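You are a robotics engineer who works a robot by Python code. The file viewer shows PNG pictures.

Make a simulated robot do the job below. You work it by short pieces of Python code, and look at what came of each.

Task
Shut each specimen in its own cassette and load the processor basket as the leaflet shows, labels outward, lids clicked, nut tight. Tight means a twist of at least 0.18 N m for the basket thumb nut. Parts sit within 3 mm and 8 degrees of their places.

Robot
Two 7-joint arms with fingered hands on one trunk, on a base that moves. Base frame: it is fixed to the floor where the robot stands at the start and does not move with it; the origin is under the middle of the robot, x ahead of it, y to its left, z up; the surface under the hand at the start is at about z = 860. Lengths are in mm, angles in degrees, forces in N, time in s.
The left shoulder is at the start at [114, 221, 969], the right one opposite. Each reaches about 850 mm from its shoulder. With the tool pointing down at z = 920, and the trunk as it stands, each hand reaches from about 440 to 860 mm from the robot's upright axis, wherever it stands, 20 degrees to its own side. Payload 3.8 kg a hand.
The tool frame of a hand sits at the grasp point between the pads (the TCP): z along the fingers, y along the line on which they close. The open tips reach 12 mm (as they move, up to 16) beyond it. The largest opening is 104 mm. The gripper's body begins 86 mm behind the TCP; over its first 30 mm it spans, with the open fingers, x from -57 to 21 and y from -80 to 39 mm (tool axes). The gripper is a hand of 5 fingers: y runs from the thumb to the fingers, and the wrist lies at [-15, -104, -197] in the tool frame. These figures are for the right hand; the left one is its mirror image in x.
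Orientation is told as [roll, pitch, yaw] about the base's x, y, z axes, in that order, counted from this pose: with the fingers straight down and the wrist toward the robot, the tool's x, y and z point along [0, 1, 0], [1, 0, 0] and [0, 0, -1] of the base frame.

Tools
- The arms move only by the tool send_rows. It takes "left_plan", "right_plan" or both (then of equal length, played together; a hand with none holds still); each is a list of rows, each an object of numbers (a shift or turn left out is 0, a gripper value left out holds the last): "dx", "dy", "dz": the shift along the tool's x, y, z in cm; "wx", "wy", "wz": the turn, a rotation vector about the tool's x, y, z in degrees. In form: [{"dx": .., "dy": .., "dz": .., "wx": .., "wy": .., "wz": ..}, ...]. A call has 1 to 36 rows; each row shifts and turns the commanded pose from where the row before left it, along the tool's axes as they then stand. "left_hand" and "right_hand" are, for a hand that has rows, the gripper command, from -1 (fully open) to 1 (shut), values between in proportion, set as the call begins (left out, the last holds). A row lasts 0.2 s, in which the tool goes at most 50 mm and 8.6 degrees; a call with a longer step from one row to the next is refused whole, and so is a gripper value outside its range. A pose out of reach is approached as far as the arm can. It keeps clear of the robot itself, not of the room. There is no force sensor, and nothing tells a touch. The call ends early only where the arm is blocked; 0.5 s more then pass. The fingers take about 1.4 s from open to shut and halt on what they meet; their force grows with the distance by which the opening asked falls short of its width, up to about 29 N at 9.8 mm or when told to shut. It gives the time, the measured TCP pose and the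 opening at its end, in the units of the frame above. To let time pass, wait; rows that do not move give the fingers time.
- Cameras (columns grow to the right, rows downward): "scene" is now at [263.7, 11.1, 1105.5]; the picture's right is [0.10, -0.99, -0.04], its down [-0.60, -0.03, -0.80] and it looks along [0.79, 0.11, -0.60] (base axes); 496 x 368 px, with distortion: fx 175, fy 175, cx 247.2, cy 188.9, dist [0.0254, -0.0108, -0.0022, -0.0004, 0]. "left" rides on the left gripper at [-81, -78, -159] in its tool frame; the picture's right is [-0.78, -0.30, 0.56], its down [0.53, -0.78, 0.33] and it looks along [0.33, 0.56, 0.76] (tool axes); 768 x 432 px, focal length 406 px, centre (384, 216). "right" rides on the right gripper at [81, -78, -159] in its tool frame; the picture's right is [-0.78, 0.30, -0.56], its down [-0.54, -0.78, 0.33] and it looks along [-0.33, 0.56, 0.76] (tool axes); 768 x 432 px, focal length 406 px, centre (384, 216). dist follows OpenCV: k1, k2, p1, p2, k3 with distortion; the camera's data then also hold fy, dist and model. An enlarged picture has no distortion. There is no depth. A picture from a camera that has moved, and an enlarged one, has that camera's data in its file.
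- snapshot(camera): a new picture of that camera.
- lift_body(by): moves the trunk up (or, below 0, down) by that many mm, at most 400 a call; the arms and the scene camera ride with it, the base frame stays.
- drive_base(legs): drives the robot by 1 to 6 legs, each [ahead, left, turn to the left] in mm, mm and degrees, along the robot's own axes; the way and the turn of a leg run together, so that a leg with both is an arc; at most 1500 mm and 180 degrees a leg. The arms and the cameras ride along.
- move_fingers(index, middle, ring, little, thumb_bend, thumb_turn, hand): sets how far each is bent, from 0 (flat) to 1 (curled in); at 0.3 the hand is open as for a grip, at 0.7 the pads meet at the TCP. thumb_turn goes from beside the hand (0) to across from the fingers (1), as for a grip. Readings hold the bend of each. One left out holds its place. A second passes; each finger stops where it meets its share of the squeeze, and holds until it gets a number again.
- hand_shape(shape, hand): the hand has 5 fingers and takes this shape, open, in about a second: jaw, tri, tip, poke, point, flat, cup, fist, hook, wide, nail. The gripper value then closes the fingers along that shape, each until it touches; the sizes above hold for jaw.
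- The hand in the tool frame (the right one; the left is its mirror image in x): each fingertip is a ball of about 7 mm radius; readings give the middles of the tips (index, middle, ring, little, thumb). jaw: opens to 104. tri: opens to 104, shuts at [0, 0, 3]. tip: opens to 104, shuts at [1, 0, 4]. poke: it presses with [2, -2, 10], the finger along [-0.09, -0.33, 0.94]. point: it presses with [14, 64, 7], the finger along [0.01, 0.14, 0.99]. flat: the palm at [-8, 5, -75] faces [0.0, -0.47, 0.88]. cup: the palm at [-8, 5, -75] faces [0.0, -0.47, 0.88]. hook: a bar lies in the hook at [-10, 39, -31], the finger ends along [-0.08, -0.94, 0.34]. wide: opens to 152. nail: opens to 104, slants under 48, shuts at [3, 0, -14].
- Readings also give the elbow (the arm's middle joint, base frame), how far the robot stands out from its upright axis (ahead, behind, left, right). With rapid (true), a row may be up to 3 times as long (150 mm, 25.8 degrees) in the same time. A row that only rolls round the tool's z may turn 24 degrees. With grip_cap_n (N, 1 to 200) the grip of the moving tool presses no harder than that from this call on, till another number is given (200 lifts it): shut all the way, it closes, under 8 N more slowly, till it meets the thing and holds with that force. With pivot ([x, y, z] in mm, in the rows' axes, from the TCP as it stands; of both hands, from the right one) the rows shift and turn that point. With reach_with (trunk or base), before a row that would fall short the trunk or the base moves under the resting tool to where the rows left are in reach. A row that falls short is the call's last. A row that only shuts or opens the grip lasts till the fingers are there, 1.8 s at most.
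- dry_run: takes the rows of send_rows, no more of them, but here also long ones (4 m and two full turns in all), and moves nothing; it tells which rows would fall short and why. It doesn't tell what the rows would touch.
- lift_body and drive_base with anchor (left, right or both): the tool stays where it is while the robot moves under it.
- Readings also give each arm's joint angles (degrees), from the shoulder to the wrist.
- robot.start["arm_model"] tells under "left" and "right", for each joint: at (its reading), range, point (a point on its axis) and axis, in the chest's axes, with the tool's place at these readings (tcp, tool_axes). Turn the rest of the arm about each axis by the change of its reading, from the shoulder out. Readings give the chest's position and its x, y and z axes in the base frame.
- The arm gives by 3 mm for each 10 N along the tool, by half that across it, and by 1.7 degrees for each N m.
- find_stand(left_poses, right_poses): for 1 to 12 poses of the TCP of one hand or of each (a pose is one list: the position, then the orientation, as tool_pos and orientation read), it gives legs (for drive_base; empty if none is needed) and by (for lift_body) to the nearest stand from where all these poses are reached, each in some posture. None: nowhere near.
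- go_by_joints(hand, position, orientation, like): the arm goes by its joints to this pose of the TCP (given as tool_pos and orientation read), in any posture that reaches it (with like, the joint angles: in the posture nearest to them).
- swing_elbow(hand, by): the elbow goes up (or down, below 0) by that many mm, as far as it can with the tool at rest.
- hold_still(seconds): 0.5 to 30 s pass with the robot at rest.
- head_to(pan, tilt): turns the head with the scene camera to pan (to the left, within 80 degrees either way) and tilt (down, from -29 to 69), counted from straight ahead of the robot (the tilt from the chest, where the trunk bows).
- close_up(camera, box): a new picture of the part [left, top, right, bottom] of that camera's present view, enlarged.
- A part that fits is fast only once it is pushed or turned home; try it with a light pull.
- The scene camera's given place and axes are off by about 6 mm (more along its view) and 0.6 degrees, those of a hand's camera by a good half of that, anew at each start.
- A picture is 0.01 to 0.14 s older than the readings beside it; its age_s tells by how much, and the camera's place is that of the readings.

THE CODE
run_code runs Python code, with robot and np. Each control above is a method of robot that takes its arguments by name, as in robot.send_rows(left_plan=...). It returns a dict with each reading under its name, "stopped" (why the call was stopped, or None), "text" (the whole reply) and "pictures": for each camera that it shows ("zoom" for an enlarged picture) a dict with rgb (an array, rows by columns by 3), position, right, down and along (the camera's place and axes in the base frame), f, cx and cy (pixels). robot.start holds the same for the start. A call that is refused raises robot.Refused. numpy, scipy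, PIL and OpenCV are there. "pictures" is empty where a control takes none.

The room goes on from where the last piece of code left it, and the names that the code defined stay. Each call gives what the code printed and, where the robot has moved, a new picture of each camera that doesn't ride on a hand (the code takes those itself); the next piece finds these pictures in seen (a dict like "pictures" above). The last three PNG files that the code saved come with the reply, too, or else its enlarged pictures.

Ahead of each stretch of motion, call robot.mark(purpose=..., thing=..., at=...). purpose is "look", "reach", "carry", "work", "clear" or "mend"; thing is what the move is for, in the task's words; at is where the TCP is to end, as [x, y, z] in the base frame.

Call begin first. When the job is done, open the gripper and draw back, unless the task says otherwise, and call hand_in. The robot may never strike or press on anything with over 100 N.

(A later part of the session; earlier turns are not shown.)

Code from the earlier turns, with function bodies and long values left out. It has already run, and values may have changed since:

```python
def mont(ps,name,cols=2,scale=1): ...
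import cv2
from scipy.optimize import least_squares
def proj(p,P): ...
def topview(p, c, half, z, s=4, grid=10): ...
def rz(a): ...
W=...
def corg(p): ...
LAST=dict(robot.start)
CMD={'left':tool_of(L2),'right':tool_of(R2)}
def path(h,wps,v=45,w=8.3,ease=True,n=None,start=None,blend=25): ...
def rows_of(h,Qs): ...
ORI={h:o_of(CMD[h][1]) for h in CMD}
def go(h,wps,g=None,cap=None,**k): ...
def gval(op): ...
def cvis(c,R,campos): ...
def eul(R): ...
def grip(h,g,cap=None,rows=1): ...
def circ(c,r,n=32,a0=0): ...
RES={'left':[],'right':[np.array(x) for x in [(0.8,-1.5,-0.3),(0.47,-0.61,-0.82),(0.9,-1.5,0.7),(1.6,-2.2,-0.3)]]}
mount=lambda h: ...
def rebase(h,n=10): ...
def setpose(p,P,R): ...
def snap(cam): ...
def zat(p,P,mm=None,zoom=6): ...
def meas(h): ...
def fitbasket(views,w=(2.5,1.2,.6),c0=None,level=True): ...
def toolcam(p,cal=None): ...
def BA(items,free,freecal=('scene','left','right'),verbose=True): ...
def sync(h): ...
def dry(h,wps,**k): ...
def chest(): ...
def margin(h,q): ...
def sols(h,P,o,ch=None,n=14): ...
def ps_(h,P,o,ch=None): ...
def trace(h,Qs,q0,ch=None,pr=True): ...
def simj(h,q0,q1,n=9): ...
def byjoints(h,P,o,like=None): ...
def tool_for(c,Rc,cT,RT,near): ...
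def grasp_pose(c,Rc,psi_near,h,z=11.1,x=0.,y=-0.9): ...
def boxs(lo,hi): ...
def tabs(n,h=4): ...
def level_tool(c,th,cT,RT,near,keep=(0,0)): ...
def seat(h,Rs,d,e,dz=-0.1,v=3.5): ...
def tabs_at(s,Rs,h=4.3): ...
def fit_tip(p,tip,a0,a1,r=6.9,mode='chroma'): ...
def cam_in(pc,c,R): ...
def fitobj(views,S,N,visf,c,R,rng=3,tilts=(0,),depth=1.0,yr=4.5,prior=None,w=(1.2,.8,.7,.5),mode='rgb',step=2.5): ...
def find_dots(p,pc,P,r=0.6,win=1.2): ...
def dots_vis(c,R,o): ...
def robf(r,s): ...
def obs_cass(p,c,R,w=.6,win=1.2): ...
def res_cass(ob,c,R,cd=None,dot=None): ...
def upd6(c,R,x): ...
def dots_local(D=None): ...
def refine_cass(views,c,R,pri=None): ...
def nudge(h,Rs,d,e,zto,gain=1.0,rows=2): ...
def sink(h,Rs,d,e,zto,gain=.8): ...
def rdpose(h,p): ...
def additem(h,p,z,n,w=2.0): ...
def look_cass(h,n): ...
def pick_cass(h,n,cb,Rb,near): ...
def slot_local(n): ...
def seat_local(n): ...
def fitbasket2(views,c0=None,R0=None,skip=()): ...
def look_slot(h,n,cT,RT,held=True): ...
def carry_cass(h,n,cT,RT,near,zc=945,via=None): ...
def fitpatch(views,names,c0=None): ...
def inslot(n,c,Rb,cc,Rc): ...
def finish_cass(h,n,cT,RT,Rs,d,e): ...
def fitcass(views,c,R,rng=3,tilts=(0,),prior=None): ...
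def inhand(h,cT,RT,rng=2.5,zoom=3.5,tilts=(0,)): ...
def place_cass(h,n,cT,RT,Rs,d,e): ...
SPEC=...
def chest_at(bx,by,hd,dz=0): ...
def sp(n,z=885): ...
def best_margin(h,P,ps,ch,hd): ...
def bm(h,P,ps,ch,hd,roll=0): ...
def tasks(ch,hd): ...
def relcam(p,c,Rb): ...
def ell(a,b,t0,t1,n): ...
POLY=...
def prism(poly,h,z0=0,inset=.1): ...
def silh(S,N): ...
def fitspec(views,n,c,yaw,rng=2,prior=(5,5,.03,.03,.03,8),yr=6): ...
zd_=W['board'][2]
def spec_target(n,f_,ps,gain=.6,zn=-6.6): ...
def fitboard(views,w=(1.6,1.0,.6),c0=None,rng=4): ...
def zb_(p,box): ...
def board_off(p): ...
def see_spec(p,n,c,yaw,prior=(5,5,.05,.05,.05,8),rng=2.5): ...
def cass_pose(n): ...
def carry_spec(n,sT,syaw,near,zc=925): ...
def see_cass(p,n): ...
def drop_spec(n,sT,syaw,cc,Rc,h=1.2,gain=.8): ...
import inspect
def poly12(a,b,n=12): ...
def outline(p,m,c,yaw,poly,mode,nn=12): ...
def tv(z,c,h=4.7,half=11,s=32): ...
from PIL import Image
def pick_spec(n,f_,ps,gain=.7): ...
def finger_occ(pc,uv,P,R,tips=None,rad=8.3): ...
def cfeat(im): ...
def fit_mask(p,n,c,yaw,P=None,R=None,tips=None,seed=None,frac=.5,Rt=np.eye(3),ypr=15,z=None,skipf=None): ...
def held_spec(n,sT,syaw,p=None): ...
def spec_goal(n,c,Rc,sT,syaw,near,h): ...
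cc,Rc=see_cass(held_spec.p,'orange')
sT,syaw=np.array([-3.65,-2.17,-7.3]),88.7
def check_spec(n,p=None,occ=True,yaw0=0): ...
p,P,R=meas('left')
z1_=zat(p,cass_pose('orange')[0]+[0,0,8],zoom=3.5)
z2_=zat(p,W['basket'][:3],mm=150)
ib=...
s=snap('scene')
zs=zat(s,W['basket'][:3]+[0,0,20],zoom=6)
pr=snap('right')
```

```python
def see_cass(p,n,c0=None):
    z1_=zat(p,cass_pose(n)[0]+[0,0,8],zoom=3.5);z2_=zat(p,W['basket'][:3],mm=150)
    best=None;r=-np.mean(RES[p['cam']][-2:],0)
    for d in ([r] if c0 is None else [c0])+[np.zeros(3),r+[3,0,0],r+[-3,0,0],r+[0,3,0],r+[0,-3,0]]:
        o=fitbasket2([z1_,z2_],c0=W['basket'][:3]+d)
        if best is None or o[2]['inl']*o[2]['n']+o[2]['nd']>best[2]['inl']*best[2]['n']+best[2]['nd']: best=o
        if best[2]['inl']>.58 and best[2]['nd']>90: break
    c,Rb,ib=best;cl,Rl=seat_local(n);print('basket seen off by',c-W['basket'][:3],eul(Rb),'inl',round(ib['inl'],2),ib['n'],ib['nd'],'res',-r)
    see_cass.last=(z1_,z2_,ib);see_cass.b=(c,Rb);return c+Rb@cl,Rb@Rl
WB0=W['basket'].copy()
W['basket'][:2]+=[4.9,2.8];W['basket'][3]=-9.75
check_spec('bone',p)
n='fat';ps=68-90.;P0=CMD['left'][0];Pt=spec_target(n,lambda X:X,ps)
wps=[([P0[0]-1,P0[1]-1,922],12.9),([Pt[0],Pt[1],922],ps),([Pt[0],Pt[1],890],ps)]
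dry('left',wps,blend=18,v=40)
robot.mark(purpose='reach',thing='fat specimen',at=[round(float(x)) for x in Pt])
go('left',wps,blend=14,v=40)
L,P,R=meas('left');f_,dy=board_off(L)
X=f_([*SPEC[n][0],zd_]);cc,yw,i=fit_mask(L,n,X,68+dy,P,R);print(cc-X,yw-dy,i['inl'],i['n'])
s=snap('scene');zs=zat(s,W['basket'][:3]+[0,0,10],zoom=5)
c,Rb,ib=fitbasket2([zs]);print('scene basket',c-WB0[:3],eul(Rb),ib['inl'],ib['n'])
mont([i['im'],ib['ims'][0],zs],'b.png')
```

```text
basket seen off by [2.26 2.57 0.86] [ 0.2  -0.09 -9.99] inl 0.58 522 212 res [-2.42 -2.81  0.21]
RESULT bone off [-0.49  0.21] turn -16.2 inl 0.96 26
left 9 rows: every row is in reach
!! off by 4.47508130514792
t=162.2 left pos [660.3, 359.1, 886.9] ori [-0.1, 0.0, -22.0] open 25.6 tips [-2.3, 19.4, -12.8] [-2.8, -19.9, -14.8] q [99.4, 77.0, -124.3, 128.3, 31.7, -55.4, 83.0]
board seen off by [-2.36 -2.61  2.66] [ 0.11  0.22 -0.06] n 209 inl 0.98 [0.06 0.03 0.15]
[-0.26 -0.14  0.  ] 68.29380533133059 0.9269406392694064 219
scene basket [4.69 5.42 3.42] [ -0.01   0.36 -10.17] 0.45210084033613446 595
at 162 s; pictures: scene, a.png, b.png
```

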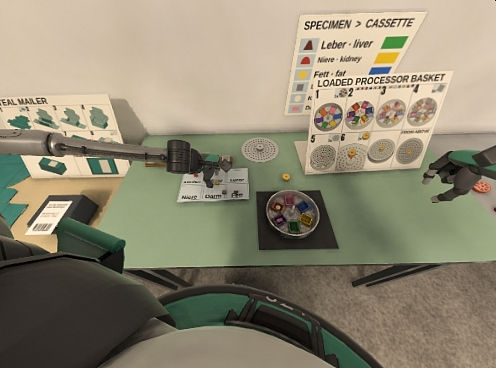

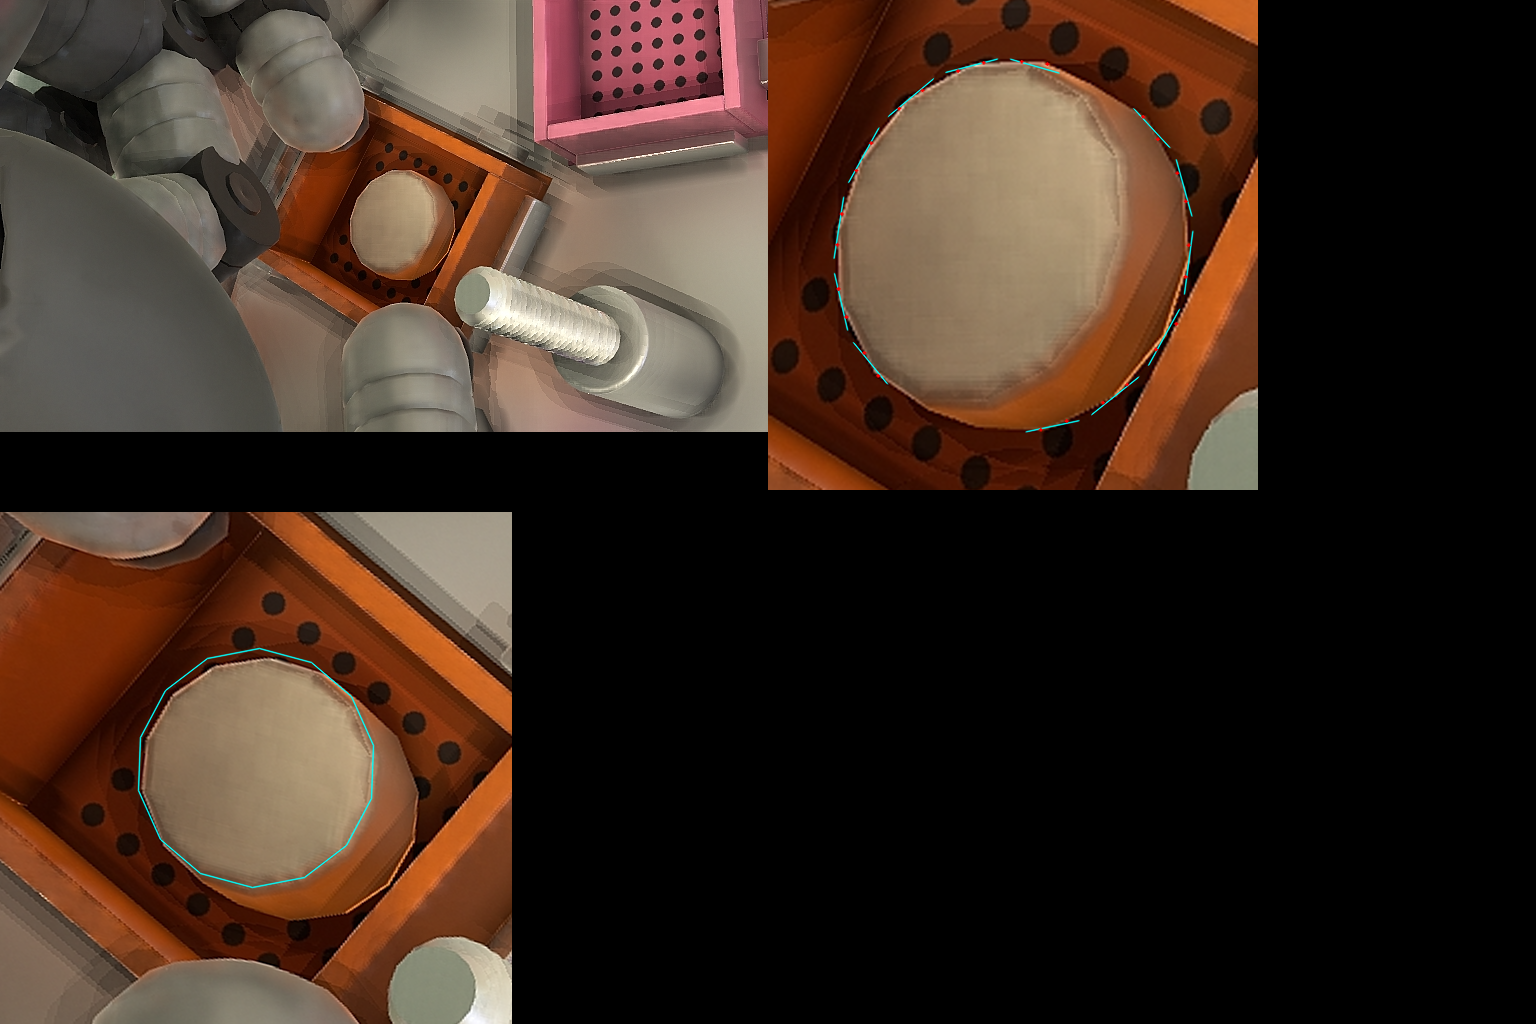

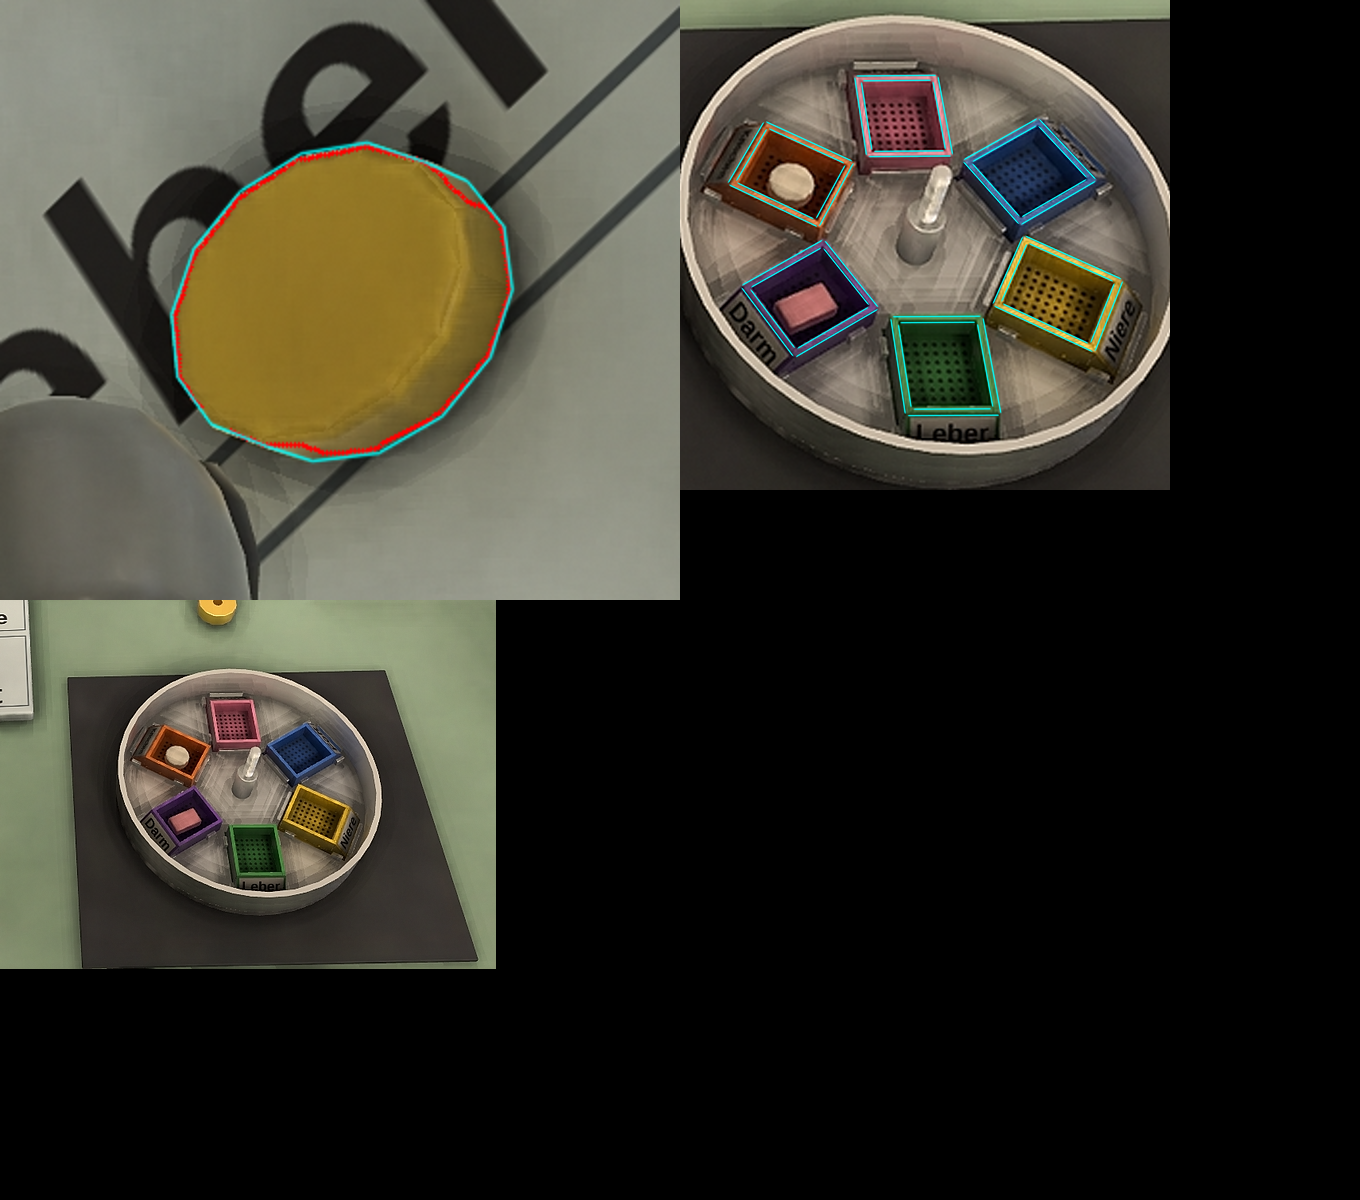

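```python
W['basket'][:2]=WB0[:2]+[4.8,3.8];W['basket'][3]=-10.0
SPEC['fat']=(SPEC['fat'][0]+[-.15,-.1],68.2,'blue')
pick_spec('fat',f_,68.2-90+dy,gain=.9)
sT,syaw=held_spec('fat',np.array([-3.3,-2,-7.3]),90)
mont([held_spec.i['im']],'a.png')
P0=CMD['left'][0];Pt,ps=spec_goal('fat',*cass_pose('blue'),sT,syaw,20,5);print(Pt,ps)
dry('left',[([P0[0],P0[1],925],ORI['left'][2]),([Pt[0],Pt[1],925],ps),(Pt,ps)],blend=18,v=40)
```

```text
target [656.81 353.66 866.65]
t=163.3 left pos [657.6, 354.8, 865.1] ori [-0.2, -0.1, -21.8] open 25.6 tips [-2.3, 19.4, -12.8] [-2.8, -19.9, -14.8] q [96.0, 74.2, -124.7, 126.3, 27.8, -54.5, 87.2]
t=165.0 left pos [657.3, 354.3, 864.6] ori [-0.2, -0.2, -21.8] open 7.6 tips [-4.0, 9.5, -13.2] [-2.6, -13.9, -14.2] q [95.9, 74.2, -124.6, 126.4, 27.6, -54.5, 87.3]
t=166.2 left pos [657.8, 354.8, 881.1] ori [-0.1, -0.2, -21.8] open 6.8 tips [-4.0, 9.5, -13.2] [-3.0, -13.5, -13.8] q [97.6, 76.1, -123.4, 128.1, 30.5, -55.8, 84.4]
held fat [-2.52 -3.71 -7.3 ] 90.4 inl 0.98 104 -0.04
[507.56  98.6  878.82] 19.919267997040265
left 11 rows: every row is in reach
at 166 s; pictures: scene, a.png
```

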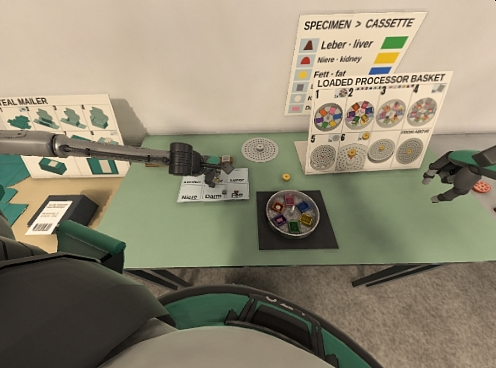

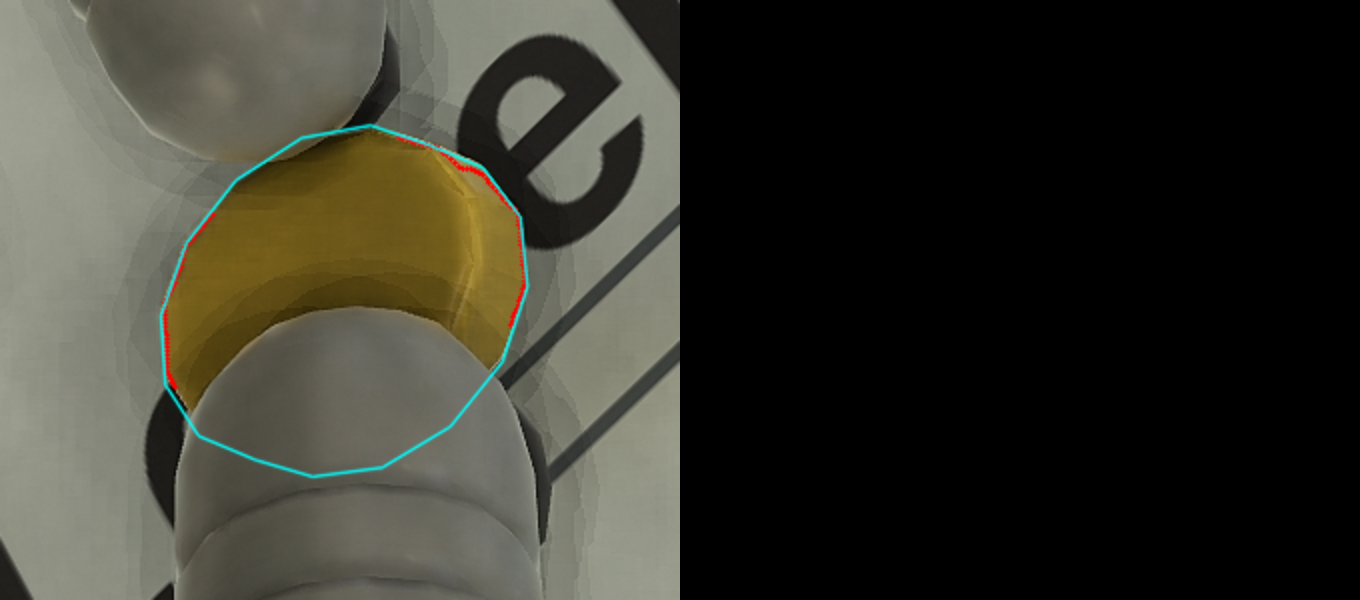

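```python
sT=np.array([-2.3,-3.5,-6.9])
carry_spec('fat',sT,syaw,20)
sT2,syaw2=held_spec('fat',sT,syaw)
cc,Rc=see_cass(held_spec.p,'blue')
print(spec_goal('fat',cc,Rc,sT,syaw,20,1.2),CMD['left'][0])
s=snap('scene');zs=zat(s,W['basket'][:3]+[0,0,30],zoom=6)
mont([held_spec.i['im'],see_cass.last[2]['ims'][1],held_spec.p,zs],'a.png',2)
```

```text
t=169.0 left pos [508.0, 100.9, 879.1] ori [-0.1, 0.1, 19.9] open 6.7 tips [-4.0, 9.5, -13.2] [-1.8, -14.5, -14.5] q [84.7, 4.6, -106.9, 92.9, 57.0, -102.2, 142.1]
held fat [-1.88 -3.39 -6.9 ] 95.8 inl 0.88 108 -0.07
basket seen off by [ 0.5  -2.29  0.97] [  0.29  -0.24 -10.19] inl 0.55 364 131 res [0.91 1.86 0.16]
(array([507.74,  95.92, 876.29]), np.float64(19.731837594724567)) [507.44  98.33 879.22]
at 169 s; pictures: scene, a.png
```

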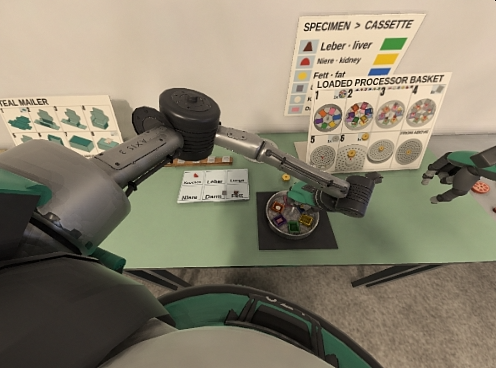

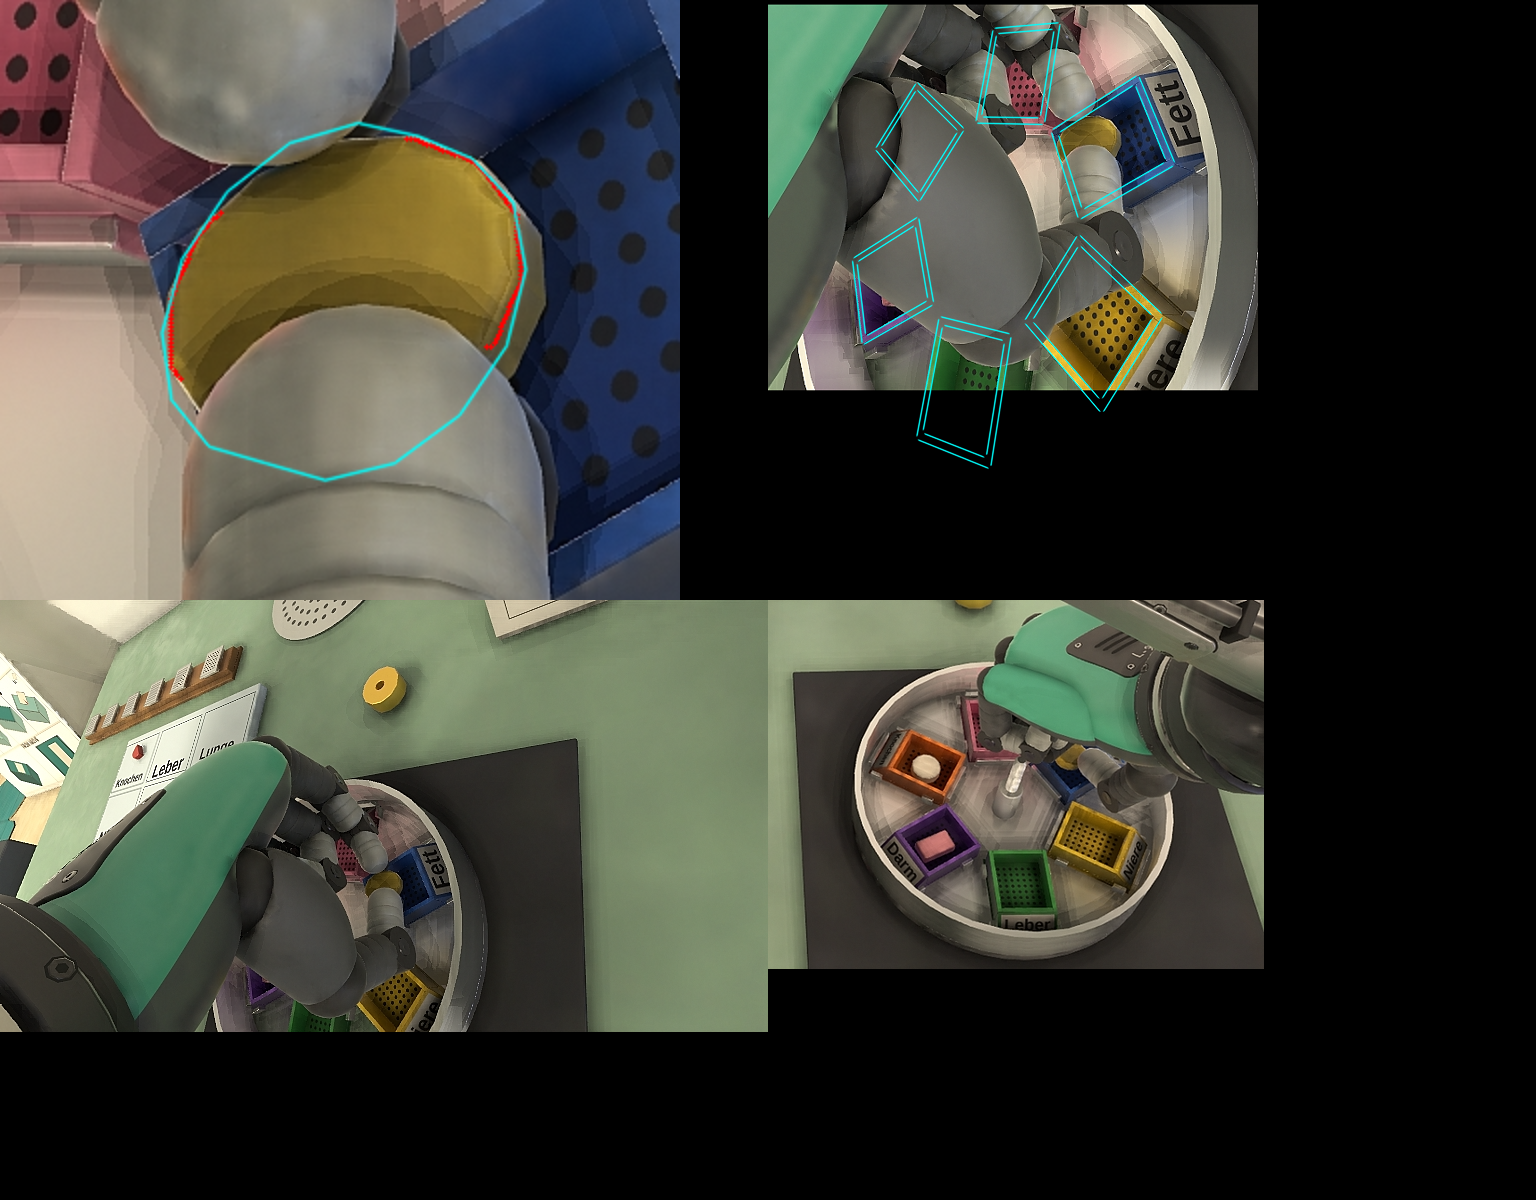

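```python
def draw_held(n,sT,syaw,z=None):
    P,R=CMD['left'];z=held_spec.i['z'] if z is None else z;pc=corg(z);c=P+R@sT
    im=cv2.resize(np.asarray(z['rgb']).astype(np.uint8),None,fx=3,fy=3,interpolation=cv2.INTER_CUBIC)
    for h,col in ((.25,(0,255,255)),(4.75,(255,0,255))):
        u=proj(pc,np.c_[POLY[n],np.full(len(POLY[n]),h)]@rz(ORI['left'][2]+syaw).T+c)*3+1
        for q in u: cv2.circle(im,tuple(int(round(v)) for v in q),3,col,-1)
    u=u.mean(0).astype(int);return im[max(u[1]-380,0):u[1]+380,max(u[0]-380,0):u[0]+380]
Image.fromarray(np.hstack([draw_held('fat',sT,syaw),draw_held('fat',sT2,syaw2)])).save('a.png')
```

```text
at 169 s; pictures: a.png
```

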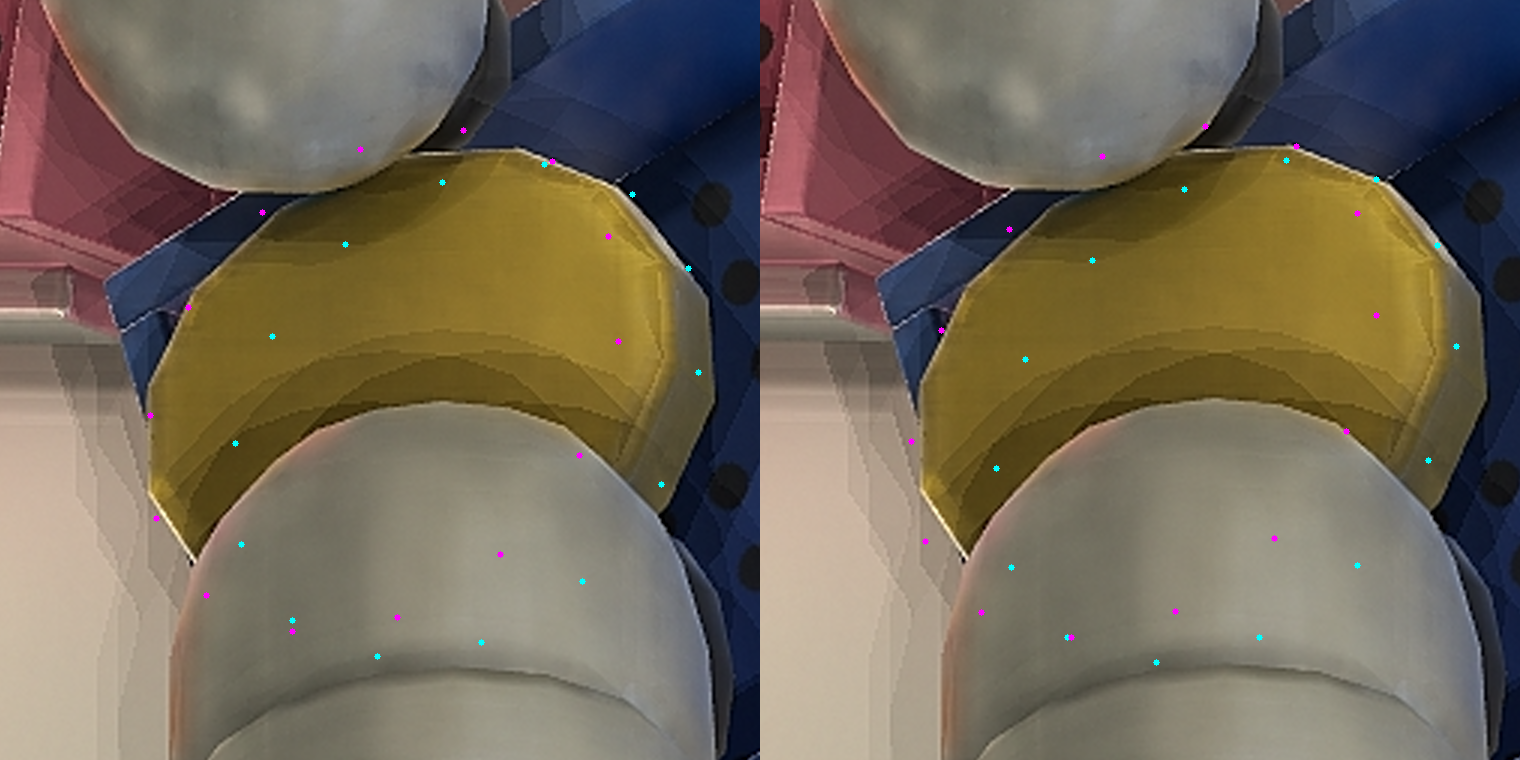

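```python
def pnp_held(n,sT,syaw,pairs,z=None):
    P,R=CMD['left'];z=held_spec.i['z'] if z is None else z;pc=corg(z);c=P+R@sT;R0=rz(ORI['left'][2]+syaw)
    V=np.r_[np.c_[POLY[n],np.full(len(POLY[n]),.25)],np.c_[POLY[n],np.full(len(POLY[n]),4.75)]]
    u=proj(pc,V@R0.T+c)*3+1;m=u[len(POLY[n]):].mean(0).astype(int);o=np.array([max(m[0]-380,0),max(m[1]-380,0)]);u=u-o
    idx=[int(np.linalg.norm(u-a,axis=1).argmin()) for a,b in pairs];obs=np.array([b for a,b in pairs],float)
    def f(x): 
        c2,R2=upd6(c,R0,x);return np.r_[((proj(pc,V[idx]@R2.T+c2)*3+1-o)-obs).ravel()/5,x[2]/1.0]
    so=least_squares(f,np.zeros(6));c2,R2=upd6(c,R0,so.x)
    print('rms',np.sqrt(np.mean(so.fun**2))*5,'centre in tool',R.T@(c2+R2@[0,0,2.5]-P),'eul',eul(R2),'tool yaw',ORI['left'][2]);return c2,R2
c2,R2=pnp_held('fat',sT,syaw,[((157,518),(152,490)),((150,415),(149,388)),((188,307),(193,295)),((262,212),(283,210)),((463,130),(520,150)),((552,162),(612,187)),((608,236),(668,265)),((618,341),(672,355)),((579,455),(628,460)),((688,268),(708,298)),((698,372),(715,395)),((661,484),(664,505))])
```

```text
rms 5.273528759423419 centre in tool [-1.3  -2.55 -6.93] eul [ -0.38 -15.83 110.32] tool yaw 19.919267997040265
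at 169 s; pictures: none, as the robot has not moved
```

```python
sT,syaw=np.array([-1.5,-2.7,-7.0]),90.4
def drop_spec(n,sT,syaw,cc,Rc,h=1.0,gain=.85,extra=7):
    P,R=CMD['left'];Pt,ps=spec_goal(n,cc,Rc,sT,syaw,ORI['left'][2],h)
    Pt[:2]=P[:2]+(Pt[:2]-P[:2])*gain
    go('left',[(Pt,ps)],v=3)
    robot.mark(purpose='clear',thing=n+' specimen',at=[round(float(x)) for x in Pt+[0,0,45]])
    grip('left',gval(np.ptp(POLY[n][:,1])+extra),rows=1)
drop_spec('fat',sT,syaw,cc,Rc)
check_spec('fat')
```

```text
t=169.8 left pos [506.9, 98.8, 874.7] ori [-0.1, 0.1, 19.9] open 6.6 tips [-4.0, 9.5, -13.2] [-3.2, -14.3, -14.4] q [84.3, 4.0, -107.1, 91.9, 56.8, -101.9, 141.9]
t=171.1 left pos [507.3, 96.8, 876.2] ori [0.0, 0.1, 19.9] open 20.9 tips [-2.2, 18.2, -12.8] [-2.5, -18.2, -15.3] q [84.4, 3.9, -107.0, 91.8, 56.9, -102.1, 141.7]
basket seen off by [ 0.9  -1.97 -0.38] [  0.33  -0.24 -10.44] inl 0.62 375 100 res [0.22 1.18 0.62]
RESULT fat off [3.15 2.52] turn 9.5 inl 0.72 18
at 171 s; pictures: scene, a.png
```

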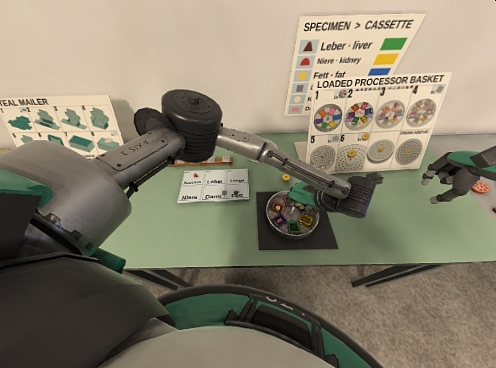

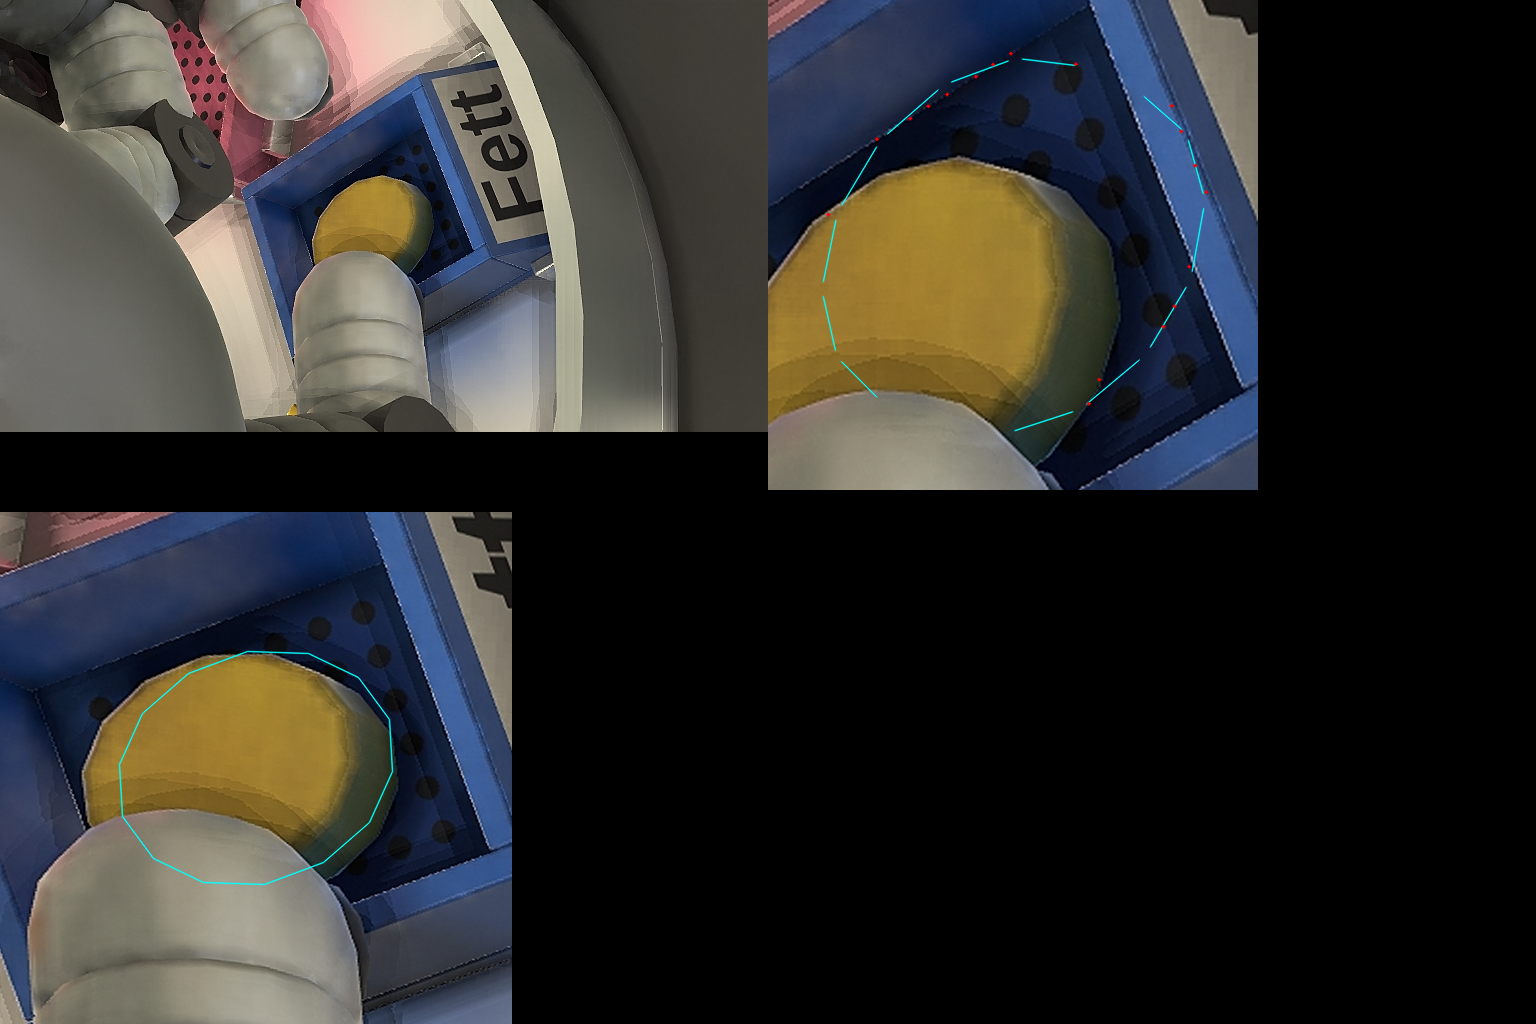

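```python
p,P,R=meas('left');cc,Rc=see_cass(p,'blue')
z=zat(p,cc+Rc@[-4.5,0,5],zoom=6);z3=zat(p,cc+Rc@[-4.5,0,5],zoom=4)
c2,R2,i=refine_cass([z,z3],cc,Rc,[1,1,1,.3,.3,1]);print(Rc.T@(c2-cc),eul(R2),eul(Rc),i['inl'],i['n'],i['nd'],i['dmed'])
def loc_view(z,c,R,h,s=24,hx=17,hy=15):
    jj,ii=np.meshgrid(np.arange(2*hx*s),np.arange(2*hy*s))
    X=np.stack([-4.5-hx+jj/s,hy-ii/s,np.full(ii.shape,float(h))],-1)@R.T+c
    uv=proj(corg(z),X).astype(np.float32);im=cv2.remap(np.asarray(z['rgb']).astype(np.uint8),uv[...,0],uv[...,1],cv2.INTER_CUBIC)
    return (255*(im/255.)**.7).astype(np.uint8)
def loc_pair(z,c,R,n,off=(0,0),turn=0,s=22):
    out=[]
    for h in (2.25,6.75):
        im=loc_view(z,c,R,h,s);q=np.c_[POLY[n],np.zeros(len(POLY[n]))]@rz(turn).T+[*off,0]
        for v in q: cv2.circle(im,(int(round((17+v[0])*s)),int(round((15-v[1])*s))),3,(0,255,255),-1)
        if h<3:
            for d in dots_local(): cv2.circle(im,(int(round((17+d[0]+4.5)*s)),int(round((15-d[1])*s))),2,(255,0,0),-1)
        out.append(im)
    return np.hstack(out)
Image.fromarray(loc_pair(z,c2,R2,'fat',(-2.6,0),2)).save('a.png')
```

```text
basket seen off by [ 0.91 -1.96 -0.41] [  0.33  -0.21 -10.44] inl 0.64 368 96 res [0.22 1.18 0.62]
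[-0.15  0.16 -0.45] [  0.34   0.03 -69.77] [  0.35   0.18 -70.11] 0.8819444444444444 144 31 0.058167440062426023
at 171 s; pictures: a.png
```

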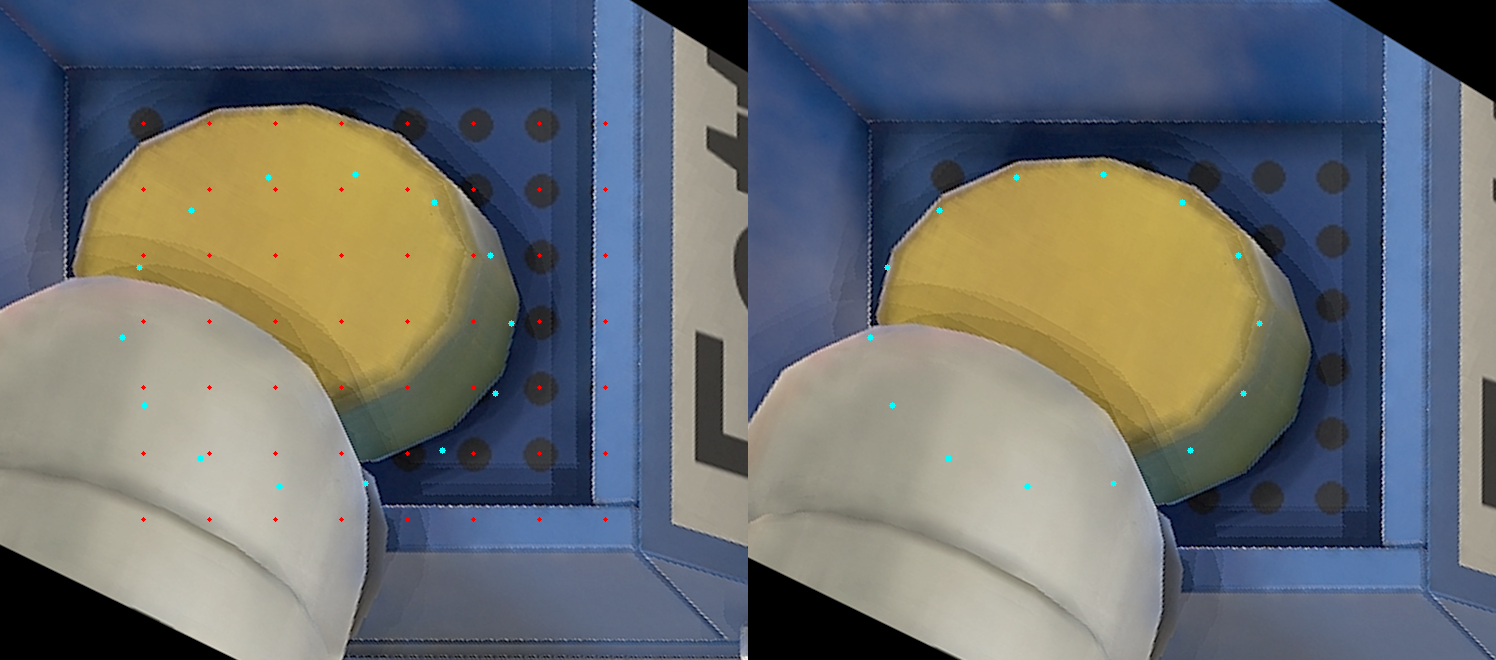

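```python
def reach_spec(n,ps,zc=922,zh=890,extra=10):
    P0=CMD['left'][0];Pt=spec_target(n,lambda X:X,ps)
    wps=[([P0[0],P0[1],zc],ORI['left'][2]),([Pt[0],Pt[1],zc],ps),([Pt[0],Pt[1],zh],ps)]
    r=robot.dry_run(left_plan=rows_of('left',path('left',wps,blend=14,v=40)));t=r['text'].split('\n')[0];print(t)
    assert 'every row is in reach' in t
    robot.mark(purpose='reach',thing=n+' specimen',at=[round(float(x)) for x in Pt])
    go('left',wps,g=gval(np.ptp(POLY[n][:,1])+extra),blend=14,v=40)
    L,P,R=meas('left');f_,dy=board_off(L);return L,f_,dy
n='kidney';L,f_,dy=reach_spec(n,-57.)
P,R=CMD['left'];X=f_([*SPEC[n][0],zd_]);cc,yw,i=fit_mask(L,n,X,213+dy,P,R);print(cc-X,yw-dy,i['inl'],i['n'])
mont([i['im'],L,tv(i['z'],cc,s=28)],'a.png')
```

```text
every row is in reach
t=174.1 left pos [711.8, 427.7, 891.9] ori [-0.1, 0.3, -57.0] open 20.9 tips [-2.2, 18.2, -12.8] [-2.5, -18.2, -15.3] q [101.4, 89.7, -122.1, 111.2, 85.2, -30.8, -6.6]
board seen off by [-2.2   0.58 -1.01] [-0.12 -0.14 -0.06] n 340 inl 1.0 [0.02 0.04 0.07]
[-0.41 -0.18  0.  ] 213.17092131709808 0.920704845814978 227
at 174 s; pictures: scene, a.png
```

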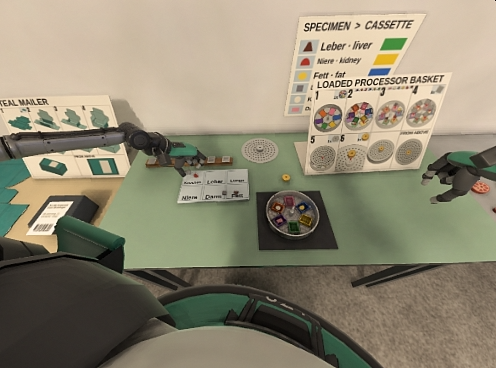

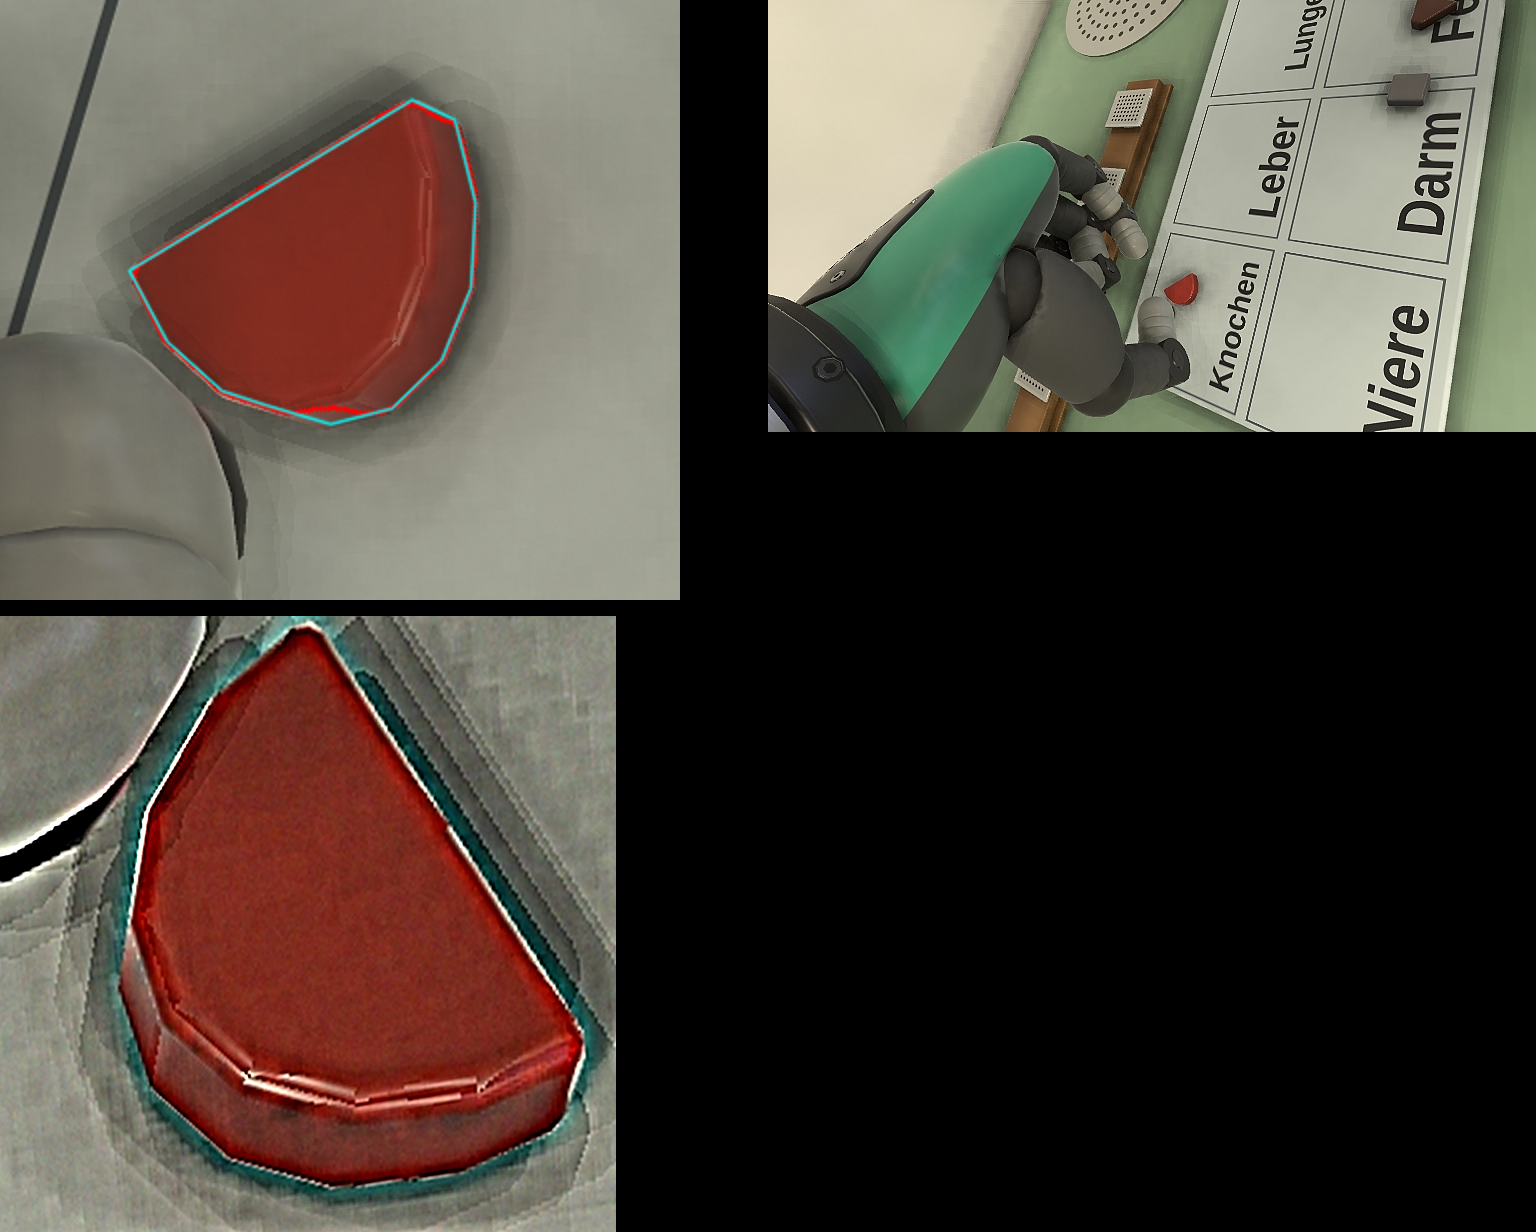

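```python
NAILC=np.array([-3.1,-.5])
SPEC['kidney']=(SPEC['kidney'][0]+[-.3,-.15],213.1,'yellow')
pick_spec('kidney',f_,213.1-270+dy,gain=.85)
sT,syaw=held_spec('kidney',np.array([-3.1,-2.5,-7.0]),270)
Image.fromarray(np.hstack([draw_held('kidney',sT,syaw),cv2.resize(held_spec.i['im'],(860,760))])).save('a.png')
P0=CMD['left'][0];Pt,ps=spec_goal('kidney',*cass_pose('yellow'),sT,syaw,-40,5);print(Pt,ps)
dry('left',[([P0[0],P0[1],925],ORI['left'][2]),([Pt[0],Pt[1],925],ps),(Pt,ps)],blend=18,v=40)
```

```text
target [709.19 431.14 863.38]
t=175.4 left pos [710.0, 430.4, 864.1] ori [0.0, 0.2, -57.0] open 21.2 tips [-2.2, 18.0, -13.7] [-2.5, -18.2, -15.3] q [98.1, 87.6, -123.7, 109.2, 83.7, -25.8, -5.8]
t=176.9 left pos [709.9, 430.3, 863.8] ori [-0.1, -0.1, -57.1] open 8.5 tips [-2.7, 9.5, -13.8] [-2.6, -13.0, -15.5] q [98.0, 87.6, -123.7, 109.1, 84.0, -25.5, -6.1]
t=178.2 left pos [710.8, 431.6, 878.6] ori [0.0, 0.0, -57.1] open 7.2 tips [-4.0, 10.0, -12.7] [-2.0, -13.2, -15.0] q [99.0, 89.2, -121.9, 110.5, 84.6, -28.6, -6.6]
held kidney [-2.9  -1.84 -7.  ] 265.8 inl 1.0 110 -0.0
[464.5  103.54 879.12] -35.692669890078264
left 14 rows: every row is in reach
at 178 s; pictures: scene, a.png
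```

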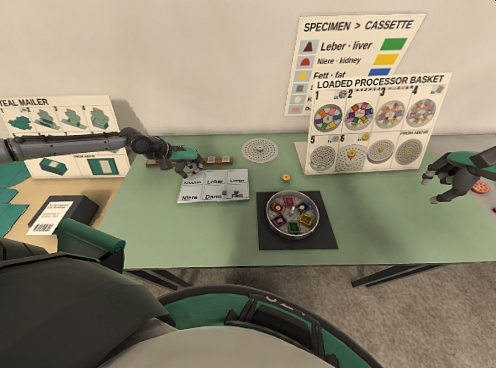

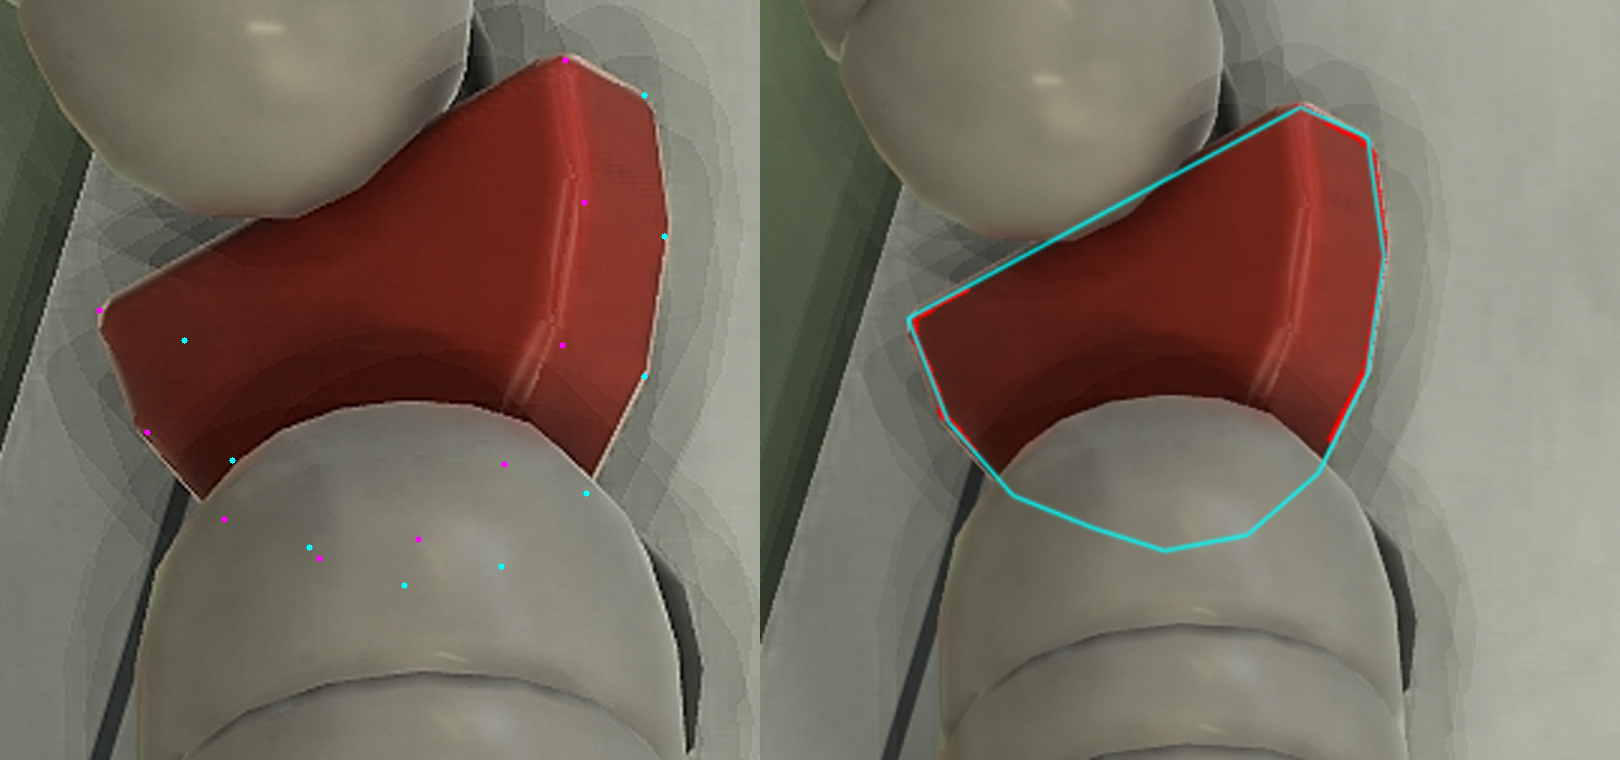

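```python
def carry_spec(n,sT,syaw,near,zc=925,v=34):
    Pt,ps=spec_goal(n,*cass_pose(SPEC[n][2]),sT,syaw,near,5);P0=CMD['left'][0];o0=ORI['left'][2]
    robot.mark(purpose='carry',thing=n+' specimen',at=[round(float(x)) for x in Pt-[0,0,4]])
    go('left',[([P0[0],P0[1],zc],o0),([Pt[0],Pt[1],zc],ps),(Pt+[0,0,6],ps),(Pt,ps)],blend=18,v=v)
carry_spec('kidney',sT,syaw,-40)
sT2,syaw2=held_spec('kidney',sT,syaw)
cc,Rc=see_cass(held_spec.p,'yellow')
print(spec_goal('kidney',cc,Rc,sT,syaw,-40,1.2),CMD['left'][0])
mont([draw_held('kidney',sT,syaw),held_spec.i['im'],see_cass.last[2]['ims'][1],held_spec.p],'a.png',2)
```

```text
t=181.8 left pos [465.3, 104.8, 877.2] ori [0.1, 0.2, -35.8] open 0.2 tips [-4.7, 3.0, -13.3] [-3.0, -8.6, -15.3] q [84.2, 19.8, -109.2, 116.3, 34.2, -80.4, 103.2]
held kidney [-17.49  -2.2   -7.  ] 175.6 inl 0.3 378 0.08
basket seen off by [-1.03 -1.27  1.51] [ -0.05   0.34 -10.19] inl 0.52 406 108 res [ 0.39  0.9  -1.6 ]
(array([463.44, 102.35, 876.99]), np.float64(-35.88582113782729)) [464.5  103.54 879.12]
at 182 s; pictures: scene, a.png
```

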